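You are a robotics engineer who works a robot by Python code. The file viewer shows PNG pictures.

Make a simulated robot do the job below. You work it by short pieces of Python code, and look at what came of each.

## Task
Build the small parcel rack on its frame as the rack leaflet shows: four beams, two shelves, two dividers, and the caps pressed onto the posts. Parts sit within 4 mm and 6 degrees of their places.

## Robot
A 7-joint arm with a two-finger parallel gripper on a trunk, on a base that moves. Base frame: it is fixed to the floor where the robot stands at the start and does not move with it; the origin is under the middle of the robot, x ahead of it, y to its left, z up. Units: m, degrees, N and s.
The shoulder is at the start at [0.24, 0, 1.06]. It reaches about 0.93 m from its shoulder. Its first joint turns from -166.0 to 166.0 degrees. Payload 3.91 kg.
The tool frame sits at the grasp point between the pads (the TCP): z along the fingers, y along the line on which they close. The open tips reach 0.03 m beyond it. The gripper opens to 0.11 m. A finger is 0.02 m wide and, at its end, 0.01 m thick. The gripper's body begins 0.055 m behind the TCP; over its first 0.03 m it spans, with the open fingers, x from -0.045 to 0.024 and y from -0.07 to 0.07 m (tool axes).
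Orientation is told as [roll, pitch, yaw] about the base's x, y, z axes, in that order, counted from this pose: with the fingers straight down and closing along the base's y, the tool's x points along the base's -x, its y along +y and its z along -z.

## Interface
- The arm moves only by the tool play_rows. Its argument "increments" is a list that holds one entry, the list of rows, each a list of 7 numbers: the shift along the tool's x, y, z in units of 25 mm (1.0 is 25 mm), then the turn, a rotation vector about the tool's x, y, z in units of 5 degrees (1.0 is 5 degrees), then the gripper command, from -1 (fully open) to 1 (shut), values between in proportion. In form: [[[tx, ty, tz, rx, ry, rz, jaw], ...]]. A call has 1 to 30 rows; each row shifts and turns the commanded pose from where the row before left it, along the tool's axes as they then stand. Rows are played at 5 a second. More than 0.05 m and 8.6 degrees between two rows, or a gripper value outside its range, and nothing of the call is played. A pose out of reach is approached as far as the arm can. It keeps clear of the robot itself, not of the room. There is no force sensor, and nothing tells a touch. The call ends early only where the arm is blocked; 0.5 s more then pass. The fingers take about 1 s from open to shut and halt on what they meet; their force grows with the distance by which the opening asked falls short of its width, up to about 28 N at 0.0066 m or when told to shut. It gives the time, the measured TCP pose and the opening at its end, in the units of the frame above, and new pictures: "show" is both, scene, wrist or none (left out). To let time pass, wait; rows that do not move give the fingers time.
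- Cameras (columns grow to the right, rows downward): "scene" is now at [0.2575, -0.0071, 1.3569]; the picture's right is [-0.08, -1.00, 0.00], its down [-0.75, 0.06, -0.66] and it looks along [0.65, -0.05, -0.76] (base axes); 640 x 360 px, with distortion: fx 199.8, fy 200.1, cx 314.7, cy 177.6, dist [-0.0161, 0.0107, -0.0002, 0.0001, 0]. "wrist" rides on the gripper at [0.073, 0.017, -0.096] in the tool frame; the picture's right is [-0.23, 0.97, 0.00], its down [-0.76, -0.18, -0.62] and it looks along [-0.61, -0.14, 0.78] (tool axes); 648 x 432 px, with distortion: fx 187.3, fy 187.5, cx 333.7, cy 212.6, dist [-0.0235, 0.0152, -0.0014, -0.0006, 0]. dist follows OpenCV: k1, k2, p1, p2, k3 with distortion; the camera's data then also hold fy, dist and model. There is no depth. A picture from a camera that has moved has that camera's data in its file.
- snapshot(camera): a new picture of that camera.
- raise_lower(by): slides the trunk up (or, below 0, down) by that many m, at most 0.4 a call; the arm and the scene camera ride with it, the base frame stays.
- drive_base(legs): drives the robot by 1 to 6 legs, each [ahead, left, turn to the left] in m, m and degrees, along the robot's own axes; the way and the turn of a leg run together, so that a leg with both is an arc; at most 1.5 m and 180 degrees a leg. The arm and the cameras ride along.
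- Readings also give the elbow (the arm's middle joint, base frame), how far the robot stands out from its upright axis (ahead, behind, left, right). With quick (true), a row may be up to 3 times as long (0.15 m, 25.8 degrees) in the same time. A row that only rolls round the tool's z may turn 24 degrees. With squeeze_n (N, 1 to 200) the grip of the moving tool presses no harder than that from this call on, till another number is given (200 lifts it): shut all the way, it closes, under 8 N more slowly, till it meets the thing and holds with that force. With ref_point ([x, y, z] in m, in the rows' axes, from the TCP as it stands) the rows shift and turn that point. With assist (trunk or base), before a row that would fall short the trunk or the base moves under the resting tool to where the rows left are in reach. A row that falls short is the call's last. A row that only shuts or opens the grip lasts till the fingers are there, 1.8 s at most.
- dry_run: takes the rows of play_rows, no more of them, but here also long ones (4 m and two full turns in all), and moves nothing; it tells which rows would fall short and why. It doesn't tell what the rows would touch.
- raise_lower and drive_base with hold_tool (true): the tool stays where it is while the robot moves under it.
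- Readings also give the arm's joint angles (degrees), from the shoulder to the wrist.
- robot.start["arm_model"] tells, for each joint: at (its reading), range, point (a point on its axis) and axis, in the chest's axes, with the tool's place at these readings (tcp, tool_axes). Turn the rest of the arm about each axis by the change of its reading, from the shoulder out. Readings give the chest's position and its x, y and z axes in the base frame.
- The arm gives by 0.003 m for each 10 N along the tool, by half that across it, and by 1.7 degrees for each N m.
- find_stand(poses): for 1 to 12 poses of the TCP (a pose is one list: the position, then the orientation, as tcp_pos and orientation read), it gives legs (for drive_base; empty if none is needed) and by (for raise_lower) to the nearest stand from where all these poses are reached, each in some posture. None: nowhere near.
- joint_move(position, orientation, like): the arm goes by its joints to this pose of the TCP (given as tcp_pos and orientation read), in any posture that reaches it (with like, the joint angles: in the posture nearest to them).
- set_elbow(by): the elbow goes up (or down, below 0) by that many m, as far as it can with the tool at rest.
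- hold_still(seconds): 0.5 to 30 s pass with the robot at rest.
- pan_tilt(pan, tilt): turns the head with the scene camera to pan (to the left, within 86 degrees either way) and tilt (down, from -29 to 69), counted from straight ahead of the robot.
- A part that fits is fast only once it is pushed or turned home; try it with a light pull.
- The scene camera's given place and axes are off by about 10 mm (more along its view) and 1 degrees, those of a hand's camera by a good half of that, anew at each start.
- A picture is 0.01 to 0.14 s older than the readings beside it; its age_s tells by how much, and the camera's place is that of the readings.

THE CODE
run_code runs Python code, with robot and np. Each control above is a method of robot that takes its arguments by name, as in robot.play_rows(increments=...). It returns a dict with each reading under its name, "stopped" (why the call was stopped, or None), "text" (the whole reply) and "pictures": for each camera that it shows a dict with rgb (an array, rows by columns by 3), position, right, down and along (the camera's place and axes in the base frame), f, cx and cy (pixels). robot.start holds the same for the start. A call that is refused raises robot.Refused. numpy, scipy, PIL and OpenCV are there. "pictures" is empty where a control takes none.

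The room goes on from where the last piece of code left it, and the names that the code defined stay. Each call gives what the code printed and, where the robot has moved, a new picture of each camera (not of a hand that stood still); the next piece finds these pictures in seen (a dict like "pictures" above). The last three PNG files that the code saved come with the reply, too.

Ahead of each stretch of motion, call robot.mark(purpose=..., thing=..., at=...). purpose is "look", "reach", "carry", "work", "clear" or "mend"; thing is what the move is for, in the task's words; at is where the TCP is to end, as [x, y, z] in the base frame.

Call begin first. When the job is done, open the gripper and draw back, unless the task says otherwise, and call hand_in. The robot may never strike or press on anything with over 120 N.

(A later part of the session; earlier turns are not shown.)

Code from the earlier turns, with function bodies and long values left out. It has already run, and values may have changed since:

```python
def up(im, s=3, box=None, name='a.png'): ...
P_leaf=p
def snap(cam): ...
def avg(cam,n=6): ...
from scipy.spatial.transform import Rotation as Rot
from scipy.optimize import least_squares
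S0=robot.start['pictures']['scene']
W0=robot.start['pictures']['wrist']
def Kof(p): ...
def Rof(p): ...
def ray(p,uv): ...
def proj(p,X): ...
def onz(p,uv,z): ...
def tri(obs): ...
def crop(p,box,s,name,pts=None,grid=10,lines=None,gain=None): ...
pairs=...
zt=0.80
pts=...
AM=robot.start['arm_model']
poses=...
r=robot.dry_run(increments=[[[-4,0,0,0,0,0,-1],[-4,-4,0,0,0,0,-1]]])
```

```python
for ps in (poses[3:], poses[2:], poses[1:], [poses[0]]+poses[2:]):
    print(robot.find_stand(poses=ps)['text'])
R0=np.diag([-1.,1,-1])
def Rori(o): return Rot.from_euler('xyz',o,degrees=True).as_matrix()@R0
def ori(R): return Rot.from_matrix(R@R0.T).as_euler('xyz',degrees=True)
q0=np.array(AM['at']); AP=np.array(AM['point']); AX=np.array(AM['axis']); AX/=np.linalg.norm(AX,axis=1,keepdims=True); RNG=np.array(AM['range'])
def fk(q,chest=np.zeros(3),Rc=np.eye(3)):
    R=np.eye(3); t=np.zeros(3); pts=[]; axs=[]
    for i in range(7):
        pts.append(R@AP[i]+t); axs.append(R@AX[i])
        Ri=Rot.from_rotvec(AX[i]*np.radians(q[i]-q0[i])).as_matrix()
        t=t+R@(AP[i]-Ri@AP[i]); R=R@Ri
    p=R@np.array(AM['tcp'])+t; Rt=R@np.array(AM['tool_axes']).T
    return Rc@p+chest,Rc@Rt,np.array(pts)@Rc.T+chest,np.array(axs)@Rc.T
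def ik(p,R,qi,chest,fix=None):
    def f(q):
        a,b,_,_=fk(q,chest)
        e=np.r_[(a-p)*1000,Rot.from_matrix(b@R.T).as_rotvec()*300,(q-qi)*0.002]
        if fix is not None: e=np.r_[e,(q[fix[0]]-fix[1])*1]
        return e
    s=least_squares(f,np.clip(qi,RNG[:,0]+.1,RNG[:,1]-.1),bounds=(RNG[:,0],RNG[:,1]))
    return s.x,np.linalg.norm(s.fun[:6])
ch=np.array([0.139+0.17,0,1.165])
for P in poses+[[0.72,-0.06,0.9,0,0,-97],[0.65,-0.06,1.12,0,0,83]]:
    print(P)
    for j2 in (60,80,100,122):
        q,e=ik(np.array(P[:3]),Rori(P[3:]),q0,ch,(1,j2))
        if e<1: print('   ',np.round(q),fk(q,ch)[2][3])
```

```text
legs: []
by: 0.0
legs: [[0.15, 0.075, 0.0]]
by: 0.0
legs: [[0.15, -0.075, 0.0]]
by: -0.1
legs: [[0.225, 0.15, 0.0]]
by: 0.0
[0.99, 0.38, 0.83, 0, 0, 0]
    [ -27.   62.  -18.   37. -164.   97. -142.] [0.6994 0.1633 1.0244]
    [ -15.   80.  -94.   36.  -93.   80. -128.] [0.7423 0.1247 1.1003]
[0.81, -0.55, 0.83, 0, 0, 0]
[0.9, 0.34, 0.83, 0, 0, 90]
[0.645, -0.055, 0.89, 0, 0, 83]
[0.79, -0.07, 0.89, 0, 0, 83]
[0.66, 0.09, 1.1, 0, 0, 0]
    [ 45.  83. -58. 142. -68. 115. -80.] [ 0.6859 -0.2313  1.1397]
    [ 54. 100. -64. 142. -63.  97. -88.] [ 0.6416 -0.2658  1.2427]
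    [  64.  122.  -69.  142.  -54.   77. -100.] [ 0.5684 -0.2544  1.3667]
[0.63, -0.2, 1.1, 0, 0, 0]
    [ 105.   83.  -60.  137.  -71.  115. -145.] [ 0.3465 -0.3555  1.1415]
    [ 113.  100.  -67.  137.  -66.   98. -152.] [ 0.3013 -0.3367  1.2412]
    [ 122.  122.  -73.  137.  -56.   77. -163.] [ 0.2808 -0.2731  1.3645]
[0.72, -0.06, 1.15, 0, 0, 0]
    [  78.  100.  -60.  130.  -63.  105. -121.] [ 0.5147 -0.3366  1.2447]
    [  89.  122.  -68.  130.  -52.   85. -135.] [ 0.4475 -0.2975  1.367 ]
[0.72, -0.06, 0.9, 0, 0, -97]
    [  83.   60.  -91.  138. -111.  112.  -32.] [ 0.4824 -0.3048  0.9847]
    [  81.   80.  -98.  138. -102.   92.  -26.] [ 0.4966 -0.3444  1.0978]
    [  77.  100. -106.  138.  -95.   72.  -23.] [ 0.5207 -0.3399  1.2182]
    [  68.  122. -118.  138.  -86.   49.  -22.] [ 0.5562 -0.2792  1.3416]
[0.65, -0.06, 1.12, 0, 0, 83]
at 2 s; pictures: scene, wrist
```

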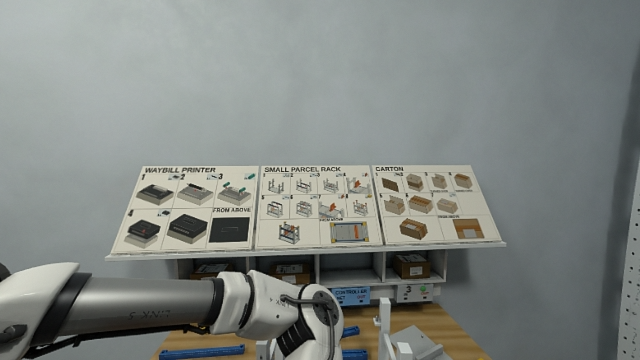

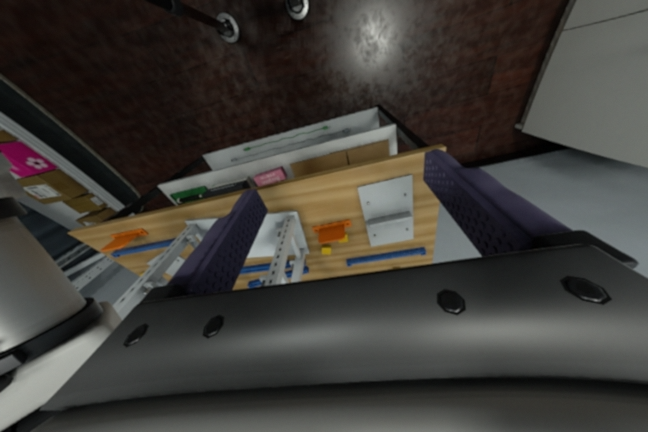

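```python
robot.mark(purpose="reach", thing="first beam", at=[0.535,0.265,1.22])
r=robot.raise_lower(by=0.09); print(r['text'])
r=robot.drive_base(legs=[[0.105,0,0]]); print(r['text'])
P_leaf2=r['pictures']['scene']
r=robot.pan_tilt(pan=-6,tilt=52); print(r['text'])
last=r
S1=avg('scene',4); W1=avg('wrist',4)
up(P_leaf2['rgb'],10,(240,170,400,290),'a.png')
up(S1['rgb'],3,None,'b.png')
print({k:v for k,v in W1.items() if k!='rgb'})
```

```text
t: 3.1
tcp_pos: [0.4302, 0.2647, 1.2186]
orientation: [-0.1, 0.0, 0.0]
grip_width: 0.1099
joint angles: [8.8, 105.8, -52.1, 118.7, -55.4, 112.8, -57.4]
elbow: [0.5815, -0.0227, 1.2671]
trunk travel left (down, up): [-0.665, 0.017]
robot x, y, heading: [-0.0015, 0.0041, 0.1]
stands out: [0.656, 0.34, 0.34, 0.34]
chest position: [0.1402, -0.0, 1.1456]
chest axes: [[1.0, 0.0, -0.0003], [0.0, 1.0, 0.0], [0.0003, 0.0, 1.0]]
head pan, tilt: [-3.0, 5.0]
t: 4.8
tcp_pos: [0.5342, 0.2645, 1.2192]
orientation: [-0.1, 0.0, -0.1]
grip_width: 0.1099
joint angles: [8.8, 105.9, -52.1, 118.7, -55.4, 112.8, -57.4]
elbow: [0.6838, -0.0258, 1.2673]
trunk travel left (down, up): [-0.662, 0.02]
robot x, y, heading: [0.1043, -0.0006, -0.3]
stands out: [0.655, 0.34, 0.34, 0.34]
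chest position: [0.245, -0.0001, 1.1461]
chest axes: [[1.0, -0.0017, 0.0005], [0.0017, 1.0, 0.0], [-0.0005, 0.0, 1.0]]
head pan, tilt: [-3.0, 5.0]
t: 6.3
tcp_pos: [0.5353, 0.2636, 1.2205]
orientation: [-0.1, 0.0, -0.1]
grip_width: 0.1099
joint angles: [8.8, 105.9, -52.1, 118.7, -55.4, 112.8, -57.4]
elbow: [0.6838, -0.0258, 1.2673]
trunk travel left (down, up): [-0.662, 0.02]
robot x, y, heading: [0.1046, -0.0006, -0.3]
stands out: [0.656, 0.34, 0.34, 0.34]
chest position: [0.2444, -0.0005, 1.1487]
chest axes: [[1.0, -0.0017, 0.0], [0.0017, 1.0, 0.0], [0.0, 0.0, 1.0]]
head pan, tilt: [-5.9, 51.9]
{'position': array([0.4627, 0.2804, 1.3166]), 'right': array([0.2279, 0.9736, 0.0015]), 'down': array([ 0.7614, -0.1792,  0.6229]), 'along': array([ 0.6068, -0.1408, -0.7823]), 'f': 187.3, 'cx': 333.7, 'cy': 212.6, 'fy': 187.5, 'dist': array([-0.0235,  0.0152, -0.0014, -0.0006,  0.    ]), 'model': 'radial', 'age_s': 0.036}
at 6 s; pictures: scene, wrist, a.png, b.png
```

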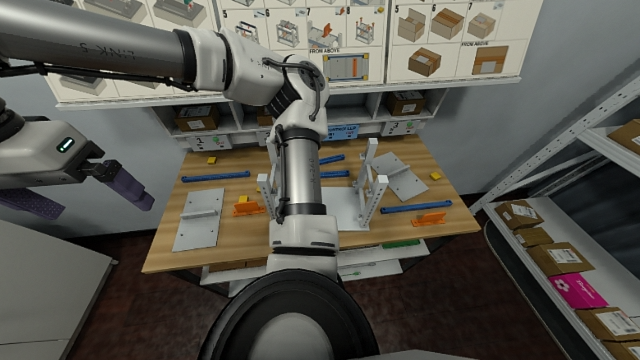

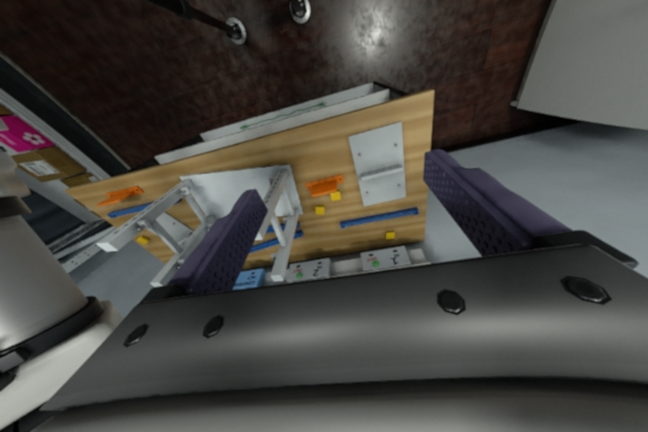

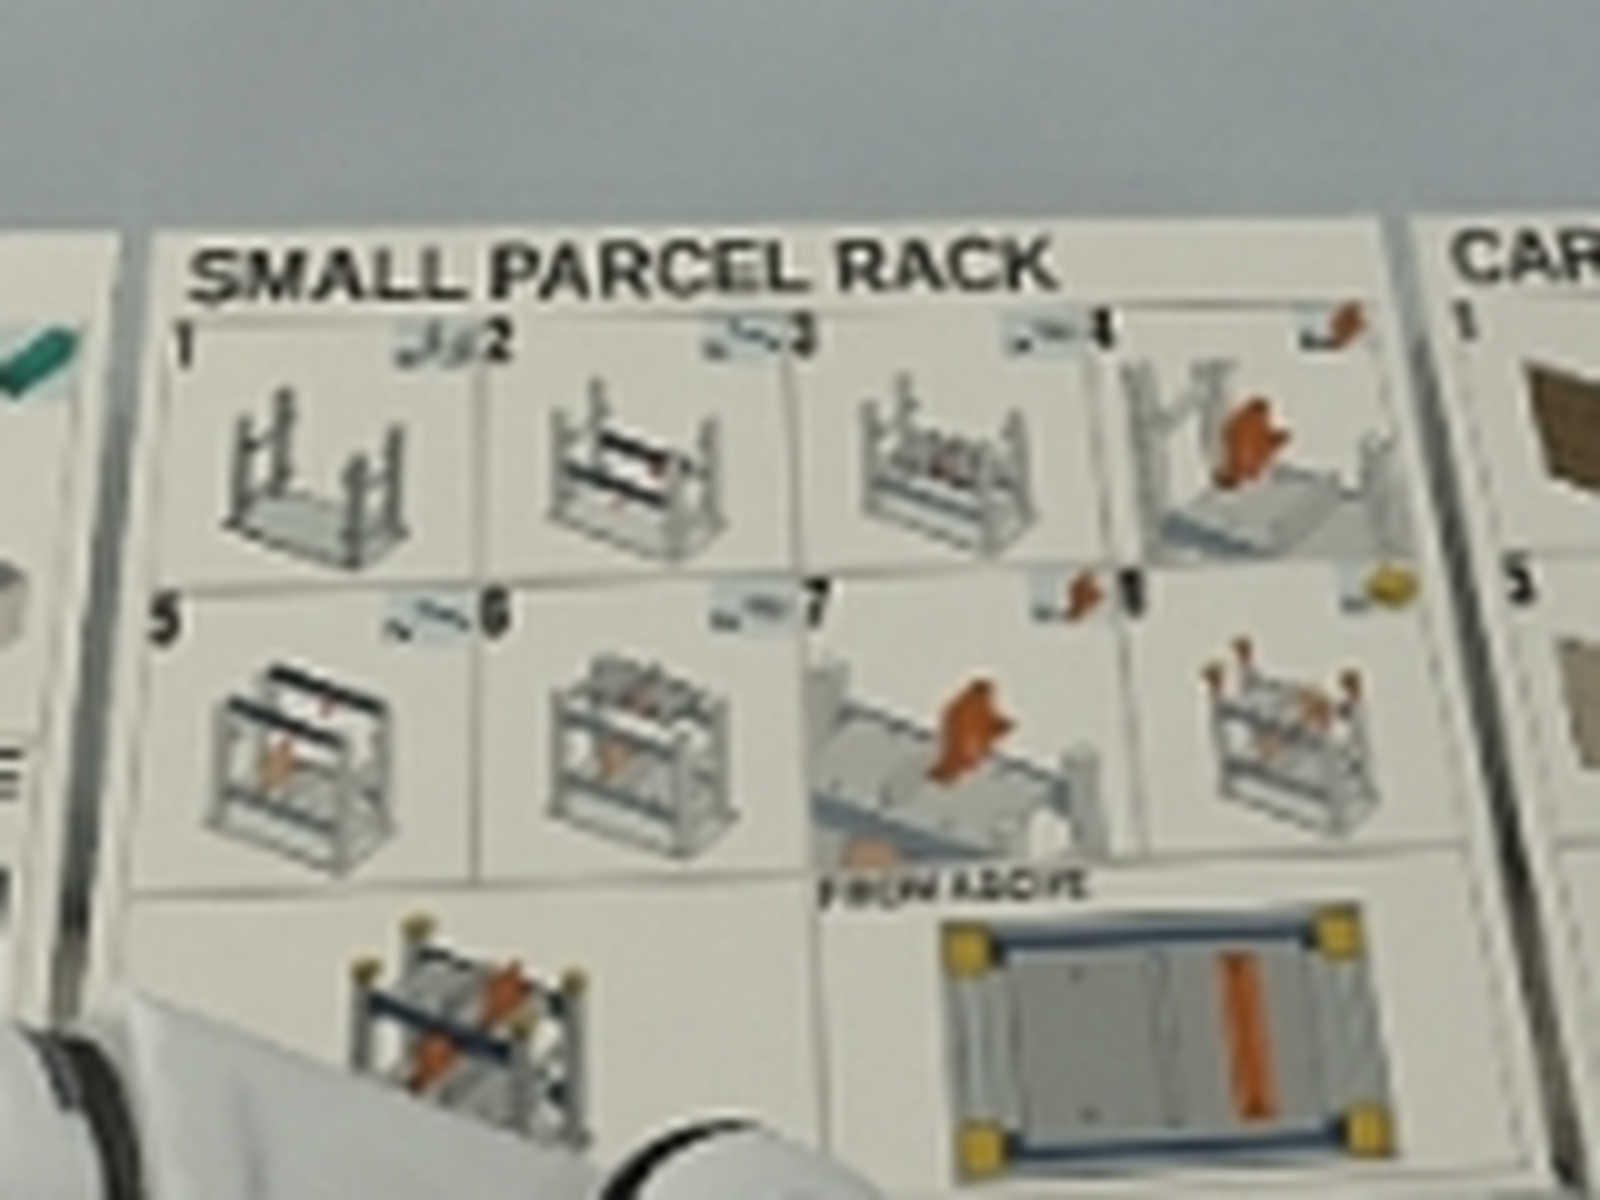

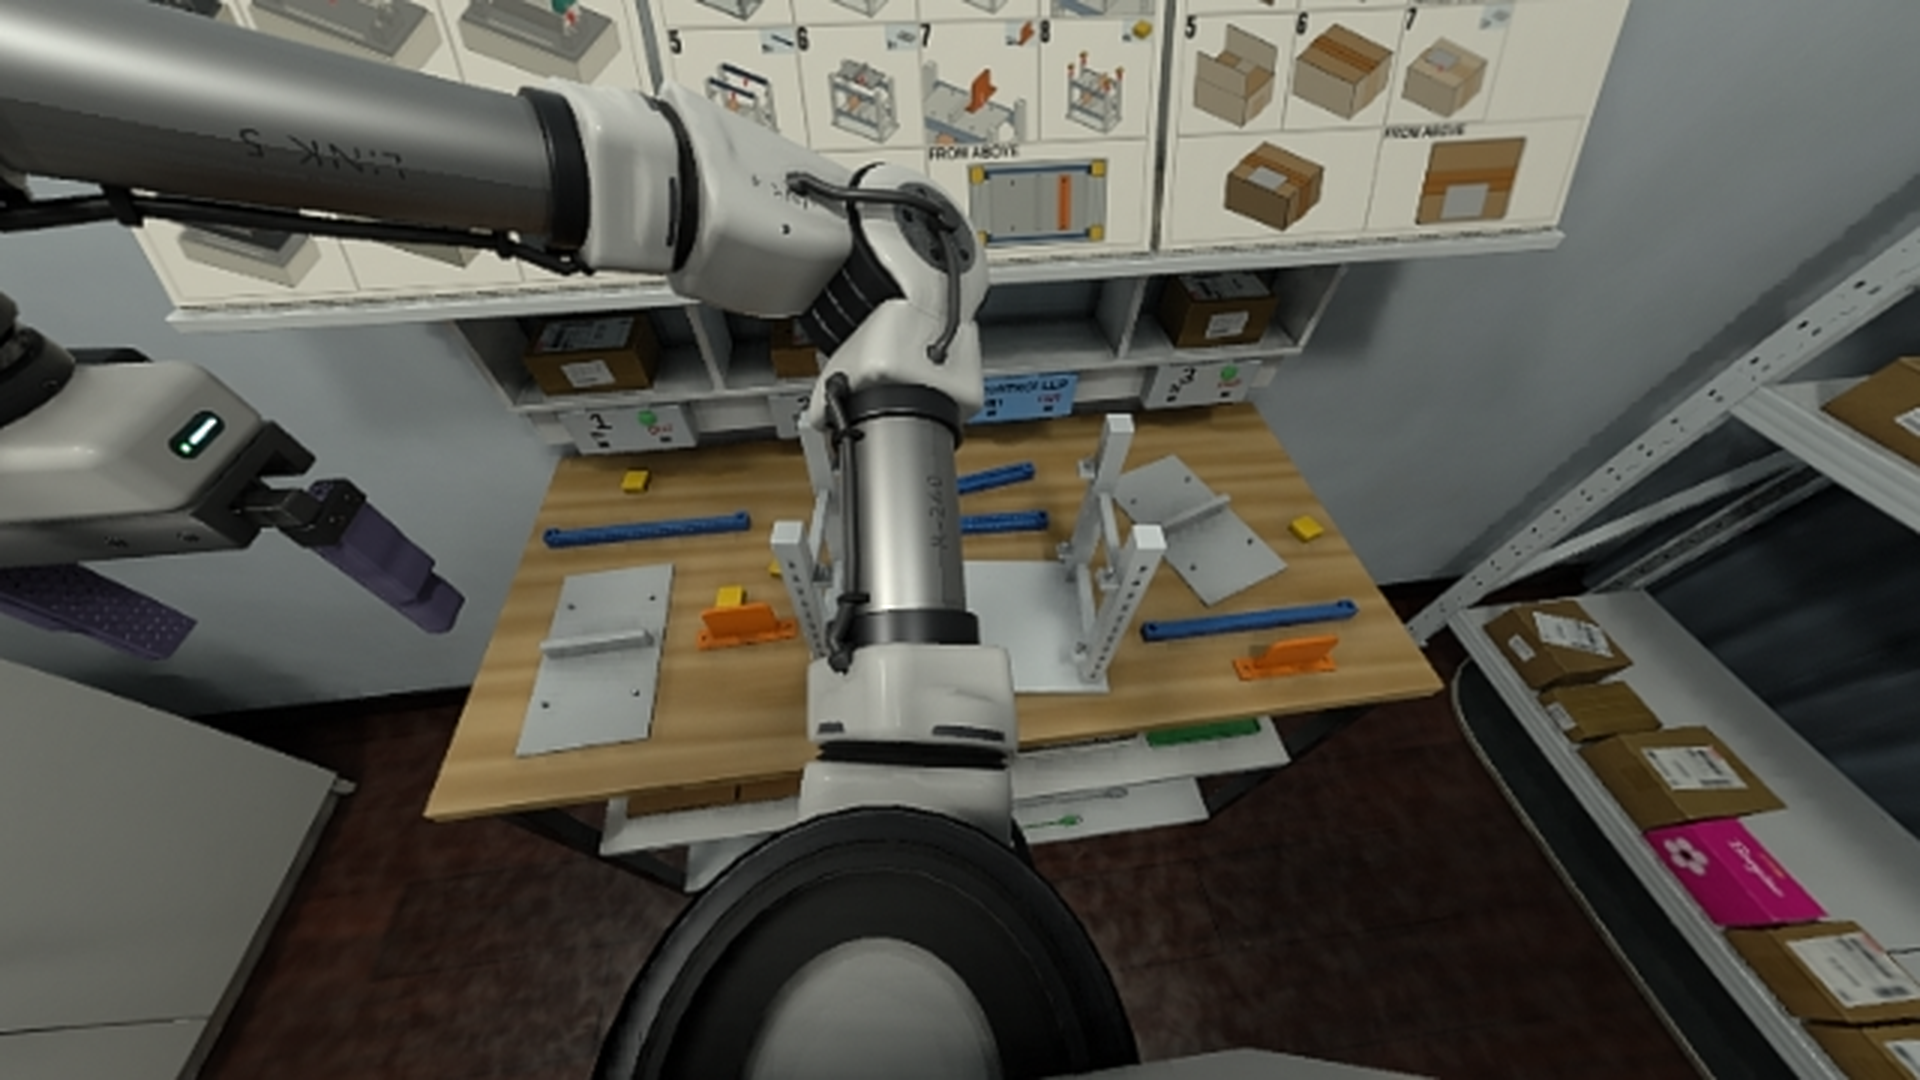

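```python
print('ledgeR',tri([(S0,(520.7,50.5)),(S1,(520.3,77.5)),(P_leaf,(506,243))]))
print('ledgeL',tri([(S1,(55.5,105)),(P_leaf,(105,257))]))
print('pigeonR',tri([(S0,(434.5,98)),(S1,(433.5,116))]))
print('btn3',tri([(S0,(410.5,104.7)),(S1,(409.5,124.3))]))
crop(S1,(240,125,400,245),10,'a.png')
crop(W1,(90,160,320,290),8,'b.png')
print({k:v for k,v in S1.items() if k!='rgb'})
```

```text
ledgeR (array([ 0.9206, -0.7159,  1.1428]), [array([ 0.3, -0.3]), array([ 0.1, -0.4]), array([0.1, 0.6])])
ledgeL (array([0.8832, 0.5948, 1.1499]), [array([1.9, 1.1]), array([-0.5, -1. ])])
pigeonR (array([ 1.0301, -0.5869,  0.9359]), [array([ 0.3, -0.1]), array([-0.3,  0. ])])
btn3 (array([ 0.9911, -0.466 ,  0.9317]), [array([ 0.2, -0.1]), array([-0.3,  0. ])])
{'position': array([ 0.3586, -0.0091,  1.4399]), 'right': array([-0.1045, -0.9945,  0.    ]), 'down': array([-0.7822,  0.0822, -0.6176]), 'along': array([ 0.6142, -0.0645, -0.7865]), 'f': 199.8, 'cx': 314.7, 'cy': 177.6, 'fy': 200.1, 'dist': array([-0.0161,  0.0107, -0.0002,  0.0001,  0.    ]), 'model': 'radial', 'age_s': 0.038}
at 6 s; pictures: a.png, b.png
```

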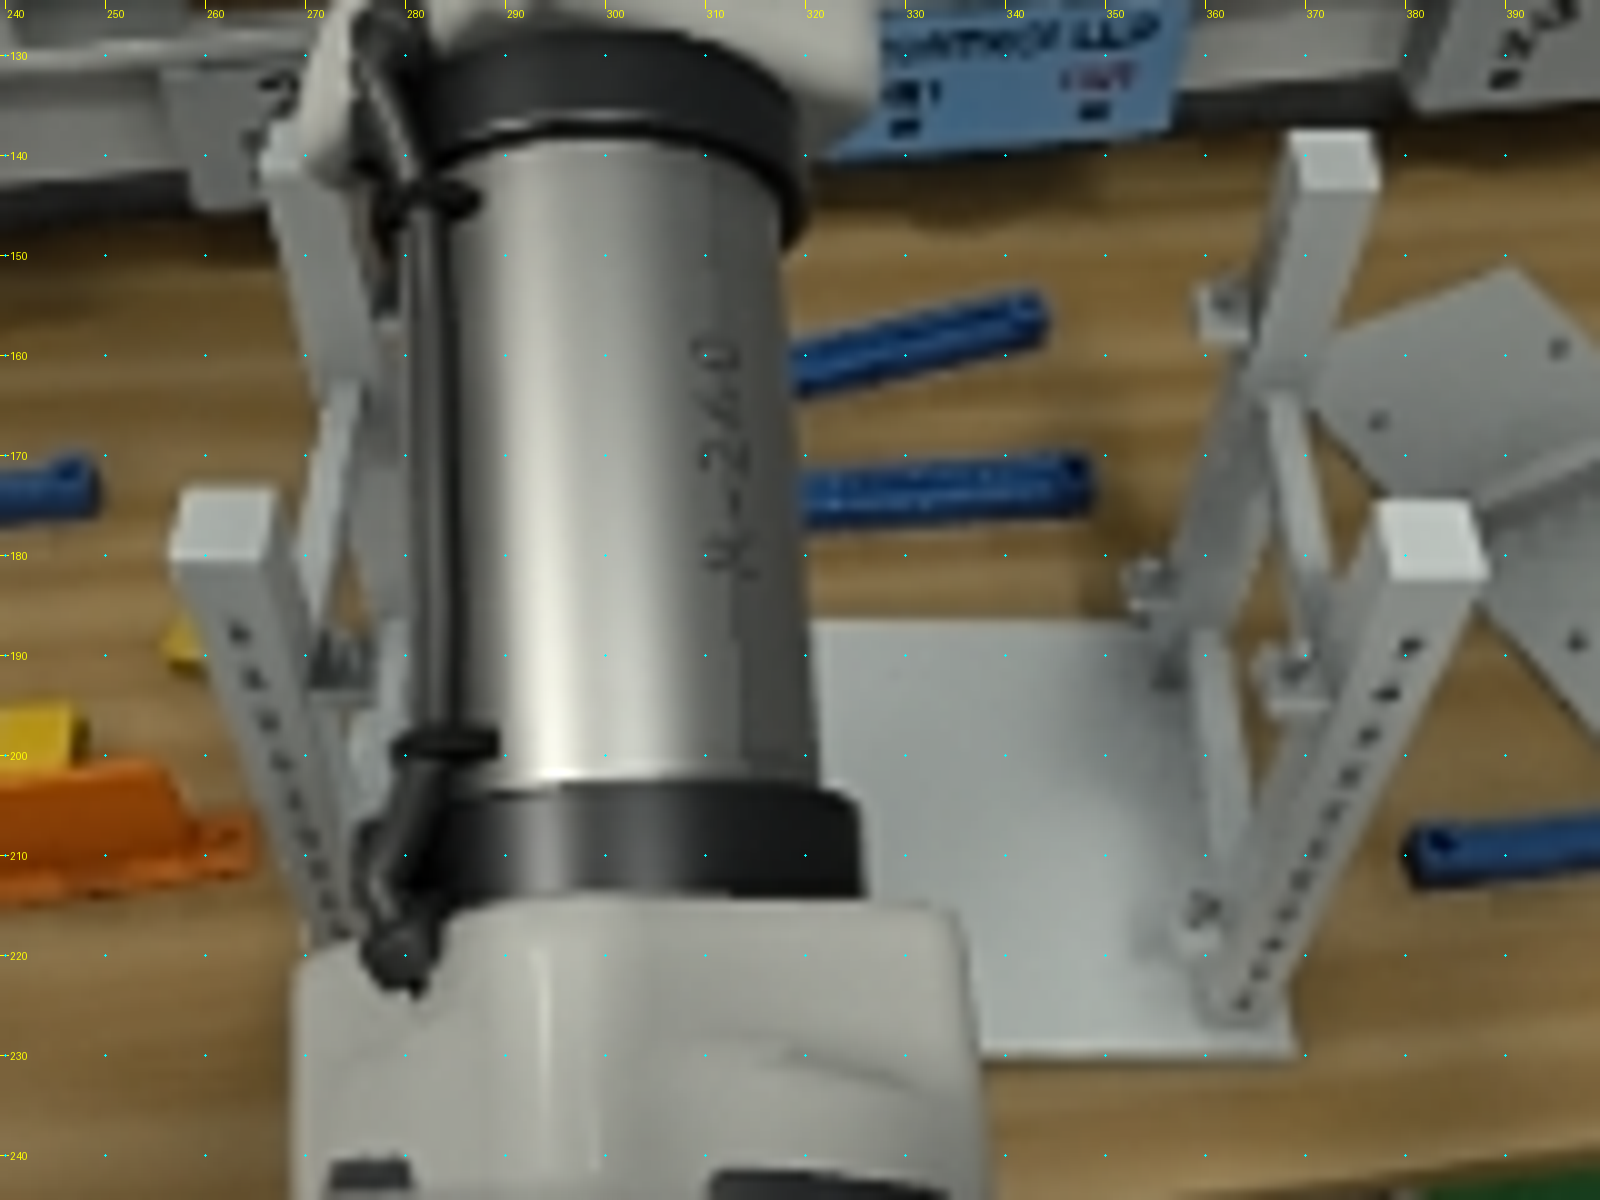

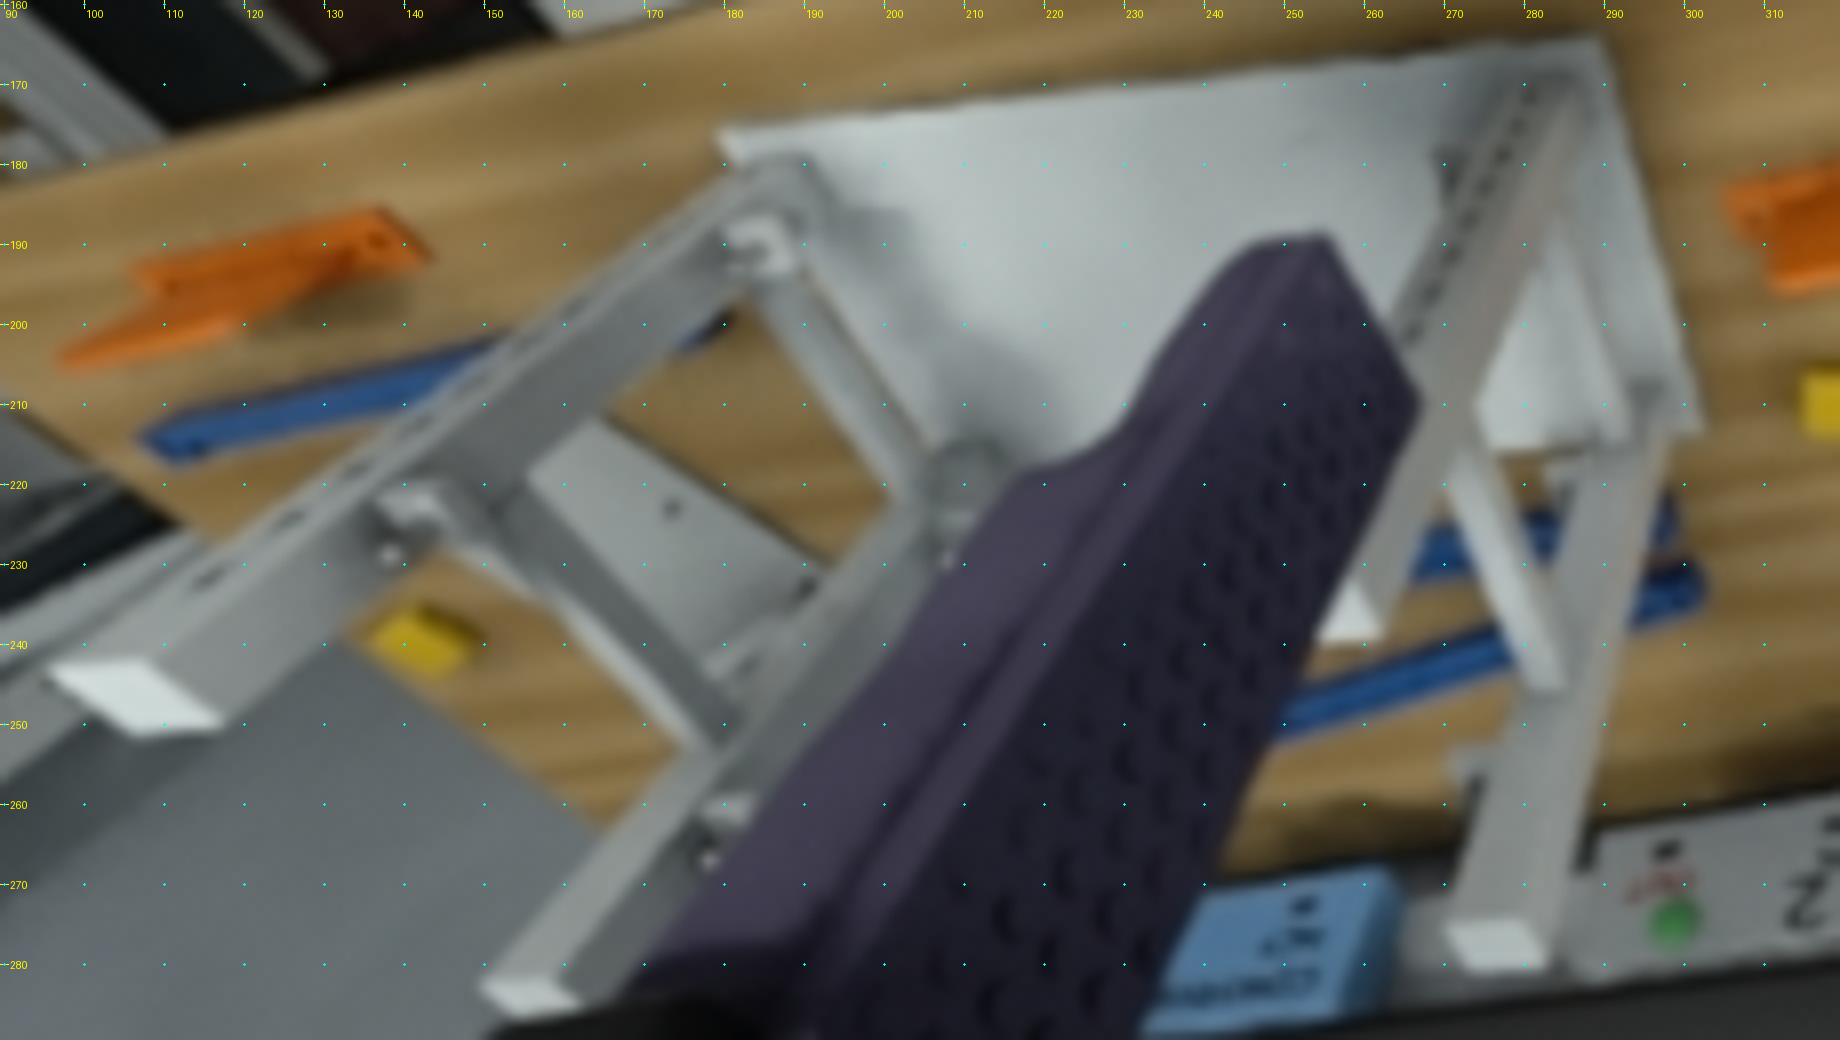

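```python
from scipy.spatial.transform import Slerp
CMD={'p':np.array([0.5348,0.2642,1.2198]),'R':Rori([0,0,-0.1]),'jaw':-1.0}
LOG=[]; VIEWS={}
def jaw_of(w): return float(np.clip(1-2*w/0.11,-1,1))
def Ry(yaw): return Rori([0,0,yaw])
def plan(wps,v=0.04,w=7.0,blend=0.03,ease=True,start=None):
    # wps: list of (p,R or None,jaw or None); corners rounded
    st=start or CMD
    P=[st['p'].copy()];Rs=[st['R'].copy()];J=[st['jaw']]
    for wp in wps:
        P.append(np.array(wp[0],float)); Rs.append(Rs[-1] if len(wp)<2 or wp[1] is None else wp[1]); J.append(J[-1] if len(wp)<3 or wp[2] is None else wp[2])
    n=len(P)-1; P=np.array(P); sl=Slerp(np.arange(n+1),Rot.from_matrix(np.array(Rs)))
    L=np.linalg.norm(np.diff(P,axis=0),axis=1)
    us=np.linspace(0,n,200*n+1)
    pos=np.c_[[np.interp(us,np.arange(n+1),P[:,k]) for k in range(3)]].T
    bl=blend if hasattr(blend,'__len__') else [blend]*(n-1)
    for i in range(1,n):
        if min(L[i-1],L[i])<1e-5 or bl[i-1]<=0: continue
        a=min(0.5,bl[i-1]/L[i-1]); b=min(0.5,bl[i-1]/L[i])
        A=P[i]+(P[i-1]-P[i])*a; B=P[i]+(P[i+1]-P[i])*b
        m=(us>=i-a)&(us<=i+b); t=((us[m]-(i-a))/(a+b))[:,None]
        pos[m]=(1-t)**2*A+2*t*(1-t)*P[i]+t*t*B
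    rs=sl(us); da=np.degrees((rs[:-1].inv()*rs[1:]).magnitude()); dp=np.linalg.norm(np.diff(pos,axis=0),axis=1)
    vv=np.array(v if hasattr(v,'__len__') else [v]*n)[np.minimum(us[:-1].astype(int),n-1)]
    c=np.r_[0,np.cumsum(np.maximum(np.maximum(dp/vv,da/w),1e-7))]; T=c[-1]
    N=max(1,int(np.ceil(T+(1.0 if ease and T>1 else 0))))
    wt=np.ones(N)
    if ease and N>=3: wt[0]=0.55; wt[-1]=0.45
    s=np.cumsum(wt)/wt.sum()*T; u=np.clip(np.interp(s,c,us),0,n)
    return [(np.array([np.interp(x,us,pos[:,k]) for k in range(3)]),sl(x).as_matrix(),float(np.interp(x,np.arange(n+1),J))) for x in u]
def torows(path,start=None):
    st=start or CMD
    p,R=st['p'],st['R']; rows=[]
    for q,Q,j in path:
        rows.append([float(x) for x in np.r_[R.T@(q-p)/0.025,np.degrees(Rot.from_matrix(R.T@Q).as_rotvec())/5,j]]); p,R=q,Q
    return rows
def report(r):
    global last
    last=r
    ch=np.array(r['chest position']); 
    e=np.array(r['tcp_pos'])-CMD['p']; er=np.degrees(Rot.from_matrix(Rori(r['orientation'])@CMD['R'].T).as_rotvec())
    LOG.append(dict(r={k:v for k,v in r.items() if k!='pictures'},p=CMD['p'].copy(),R=CMD['R'].copy()))
    print('t',r['t'],'tcp',r['tcp_pos'],r['orientation'],'grip',r['grip_width'],'err mm',np.round(e*1000,1),'deg',np.round(er,2),'stopped',r['stopped'])
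    print('   q',r['joint angles'],'elbow',r['elbow'],'chest',r['chest position'])
def play(path,**kw):
    for i in range(0,len(path),30):
        seg=path[i:i+30]; rows=torows(seg)
        r=robot.play_rows(increments=[rows],**kw)
        CMD['p'],CMD['R'],CMD['jaw']=seg[-1][0].copy(),seg[-1][1].copy(),seg[-1][2]
        report(r)
        if r['stopped']: print(r['text']); raise RuntimeError('stopped')
    return r
def go(wps,v=0.04,w=7.0,blend=0.03,**kw):
    return play(plan(wps,v,w,blend),**kw)
def dry(wps,v=0.04,w=7.0,blend=0.03):
    rows=torows(plan(wps,v,w,blend)); print(len(rows),robot.dry_run(increments=[rows[:30]])['text'])
def view(name,n=4,scene=True):
    W=avg('wrist',n); W['cmd']=(CMD['p'].copy(),CMD['R'].copy()); W['read']={k:v for k,v in last.items() if k!='pictures'}
    VIEWS['W'+name]=W
    if scene: 
        S=avg('scene',n); S['cmd']=W['cmd']; S['read']=W['read']; VIEWS['S'+name]=S
    return W
VIEWS.update(S0=S0,W0=W0,S1=S1,W1=W1)
print(tri([(S1,(382.3,178.4)),(W1,(106,246.7))]),tri([(S1,(373,140.4)),(W1,(156,284.5))]))
robot.mark(purpose="reach", thing="first beam", at=[0.70,0.03,1.15])
dry([([0.70,0.03,1.15],Ry(-7))])
go([([0.70,0.03,1.15],Ry(-7))])
W=view('2'); up(W['rgb'],3,None,'a.png')
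```

```text
(array([ 0.624 , -0.1924,  1.0814]), [array([-0.1, -1.4]), array([-0.3, -1.6])]) (array([ 0.7528, -0.2077,  1.0821]), [array([-0.2, -1.4]), array([-0.2, -1.7])])
9 every row is in reach
t 8.6 tcp [0.6999, 0.0293, 1.149] [0.2, 0.3, -6.6] grip 0.1099 err mm [-0.1 -0.7 -1. ] deg [0.23 0.27 0.4 ] stopped None
   q [60.6, 106.7, -64.4, 121.5, -61.6, 101.8, -105.7] elbow [0.536, -0.2827, 1.2675] chest [0.2445, -0.0005, 1.1486]
at 9 s; pictures: scene, wrist, a.png
```

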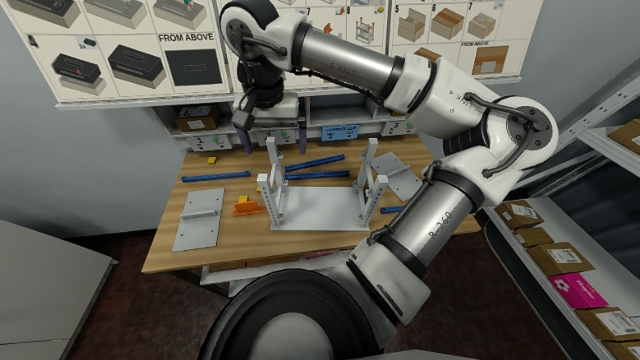

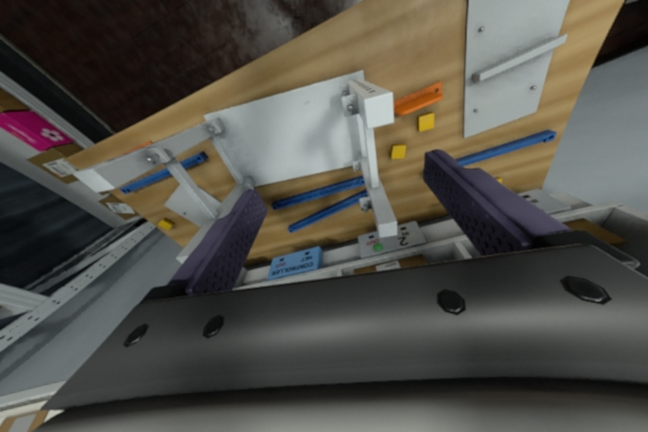

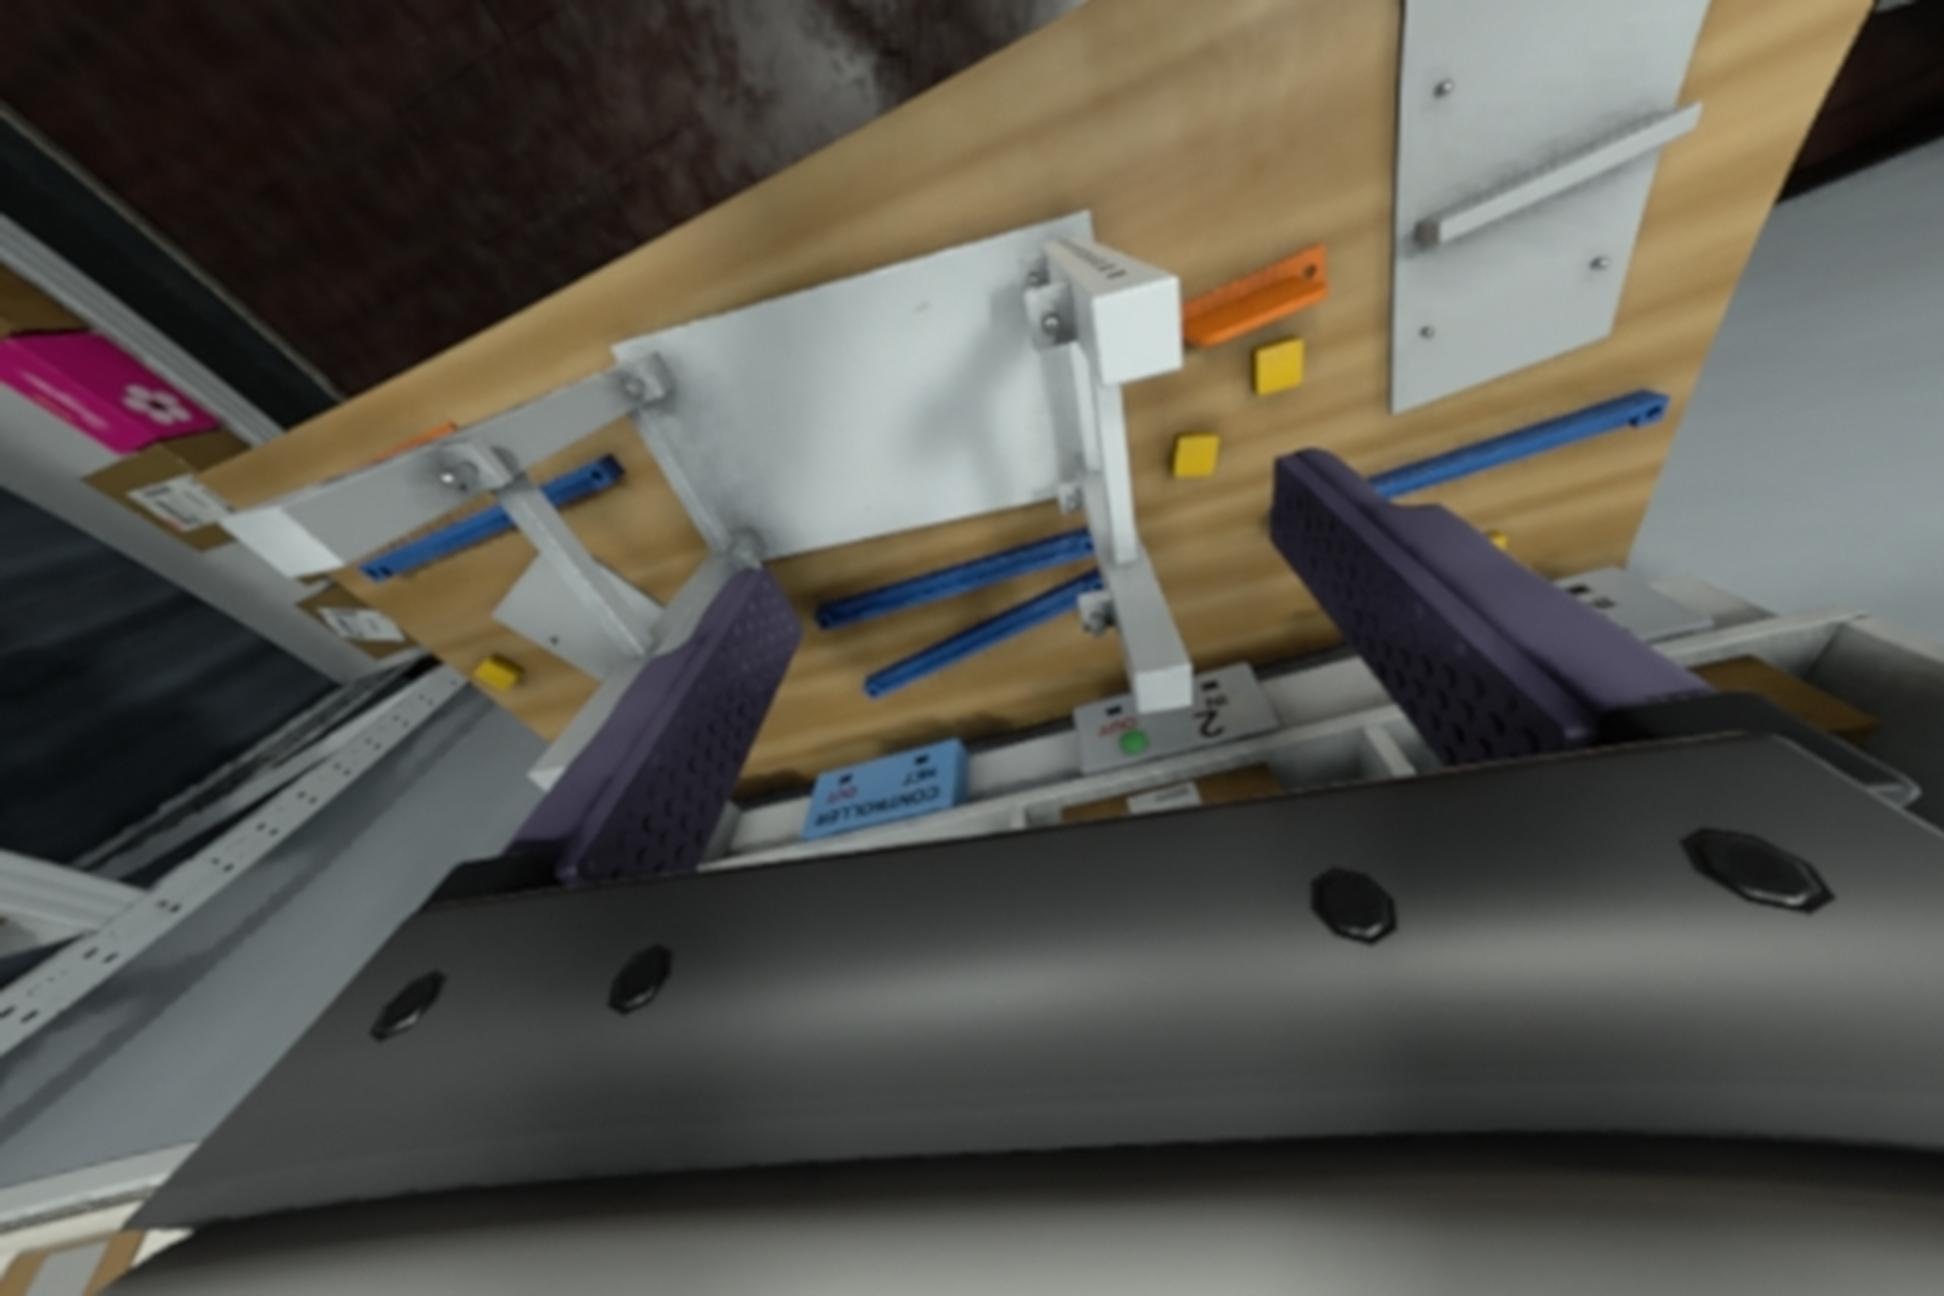

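```python
S2=VIEWS['S2'];W2=VIEWS['W2']
crop(S2,(245,125,405,240),11,'a.png')
crop(W2,(300,55,460,245),7,'b.png')
crop(W2,(60,100,300,270),7,'c.png')
print({k:v for k,v in W2.items() if k not in('rgb','read')})
def camtool(W):
    p=np.array(W['read']['tcp_pos']);R=Rori(W['read']['orientation'])
    return R.T@(W['position']-p), R.T@Rof(W)
print(camtool(W2))
for i in range(3):
    r=robot.snapshot(camera='wrist'); print(r.keys(), r['pictures']['wrist']['position'])
```

```text
{'position': array([0.63  , 0.0551, 1.2478]), 'right': array([0.3402, 0.9403, 0.0005]), 'down': array([ 0.738 , -0.2674,  0.6196]), 'along': array([ 0.5827, -0.2104, -0.7849]), 'f': 187.3, 'cx': 333.7, 'cy': 212.6, 'fy': 187.5, 'dist': array([-0.0235,  0.0152, -0.0014, -0.0006,  0.    ]), 'model': 'radial', 'age_s': 0.031, 'cmd': (array([0.7 , 0.03, 1.15]), array([[-0.9925,  0.1219,  0.    ],
       [ 0.1219,  0.9925,  0.    ],
       [ 0.    ,  0.    , -1.    ]]))}
(array([ 0.0729,  0.0179, -0.0984]), array([[-0.2299, -0.7606, -0.6072],
       [ 0.9732, -0.1786, -0.1448],
       [ 0.0017, -0.6242,  0.7813]]))
dict_keys(['stopped', 'text', 'taken', 'pictures']) [0.63   0.0551 1.2478]
dict_keys(['stopped', 'text', 'taken', 'pictures']) [0.63   0.0551 1.2478]
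dict_keys(['stopped', 'text', 'taken', 'pictures']) [0.63   0.0551 1.2478]
at 9 s; pictures: a.png, b.png, c.png
```

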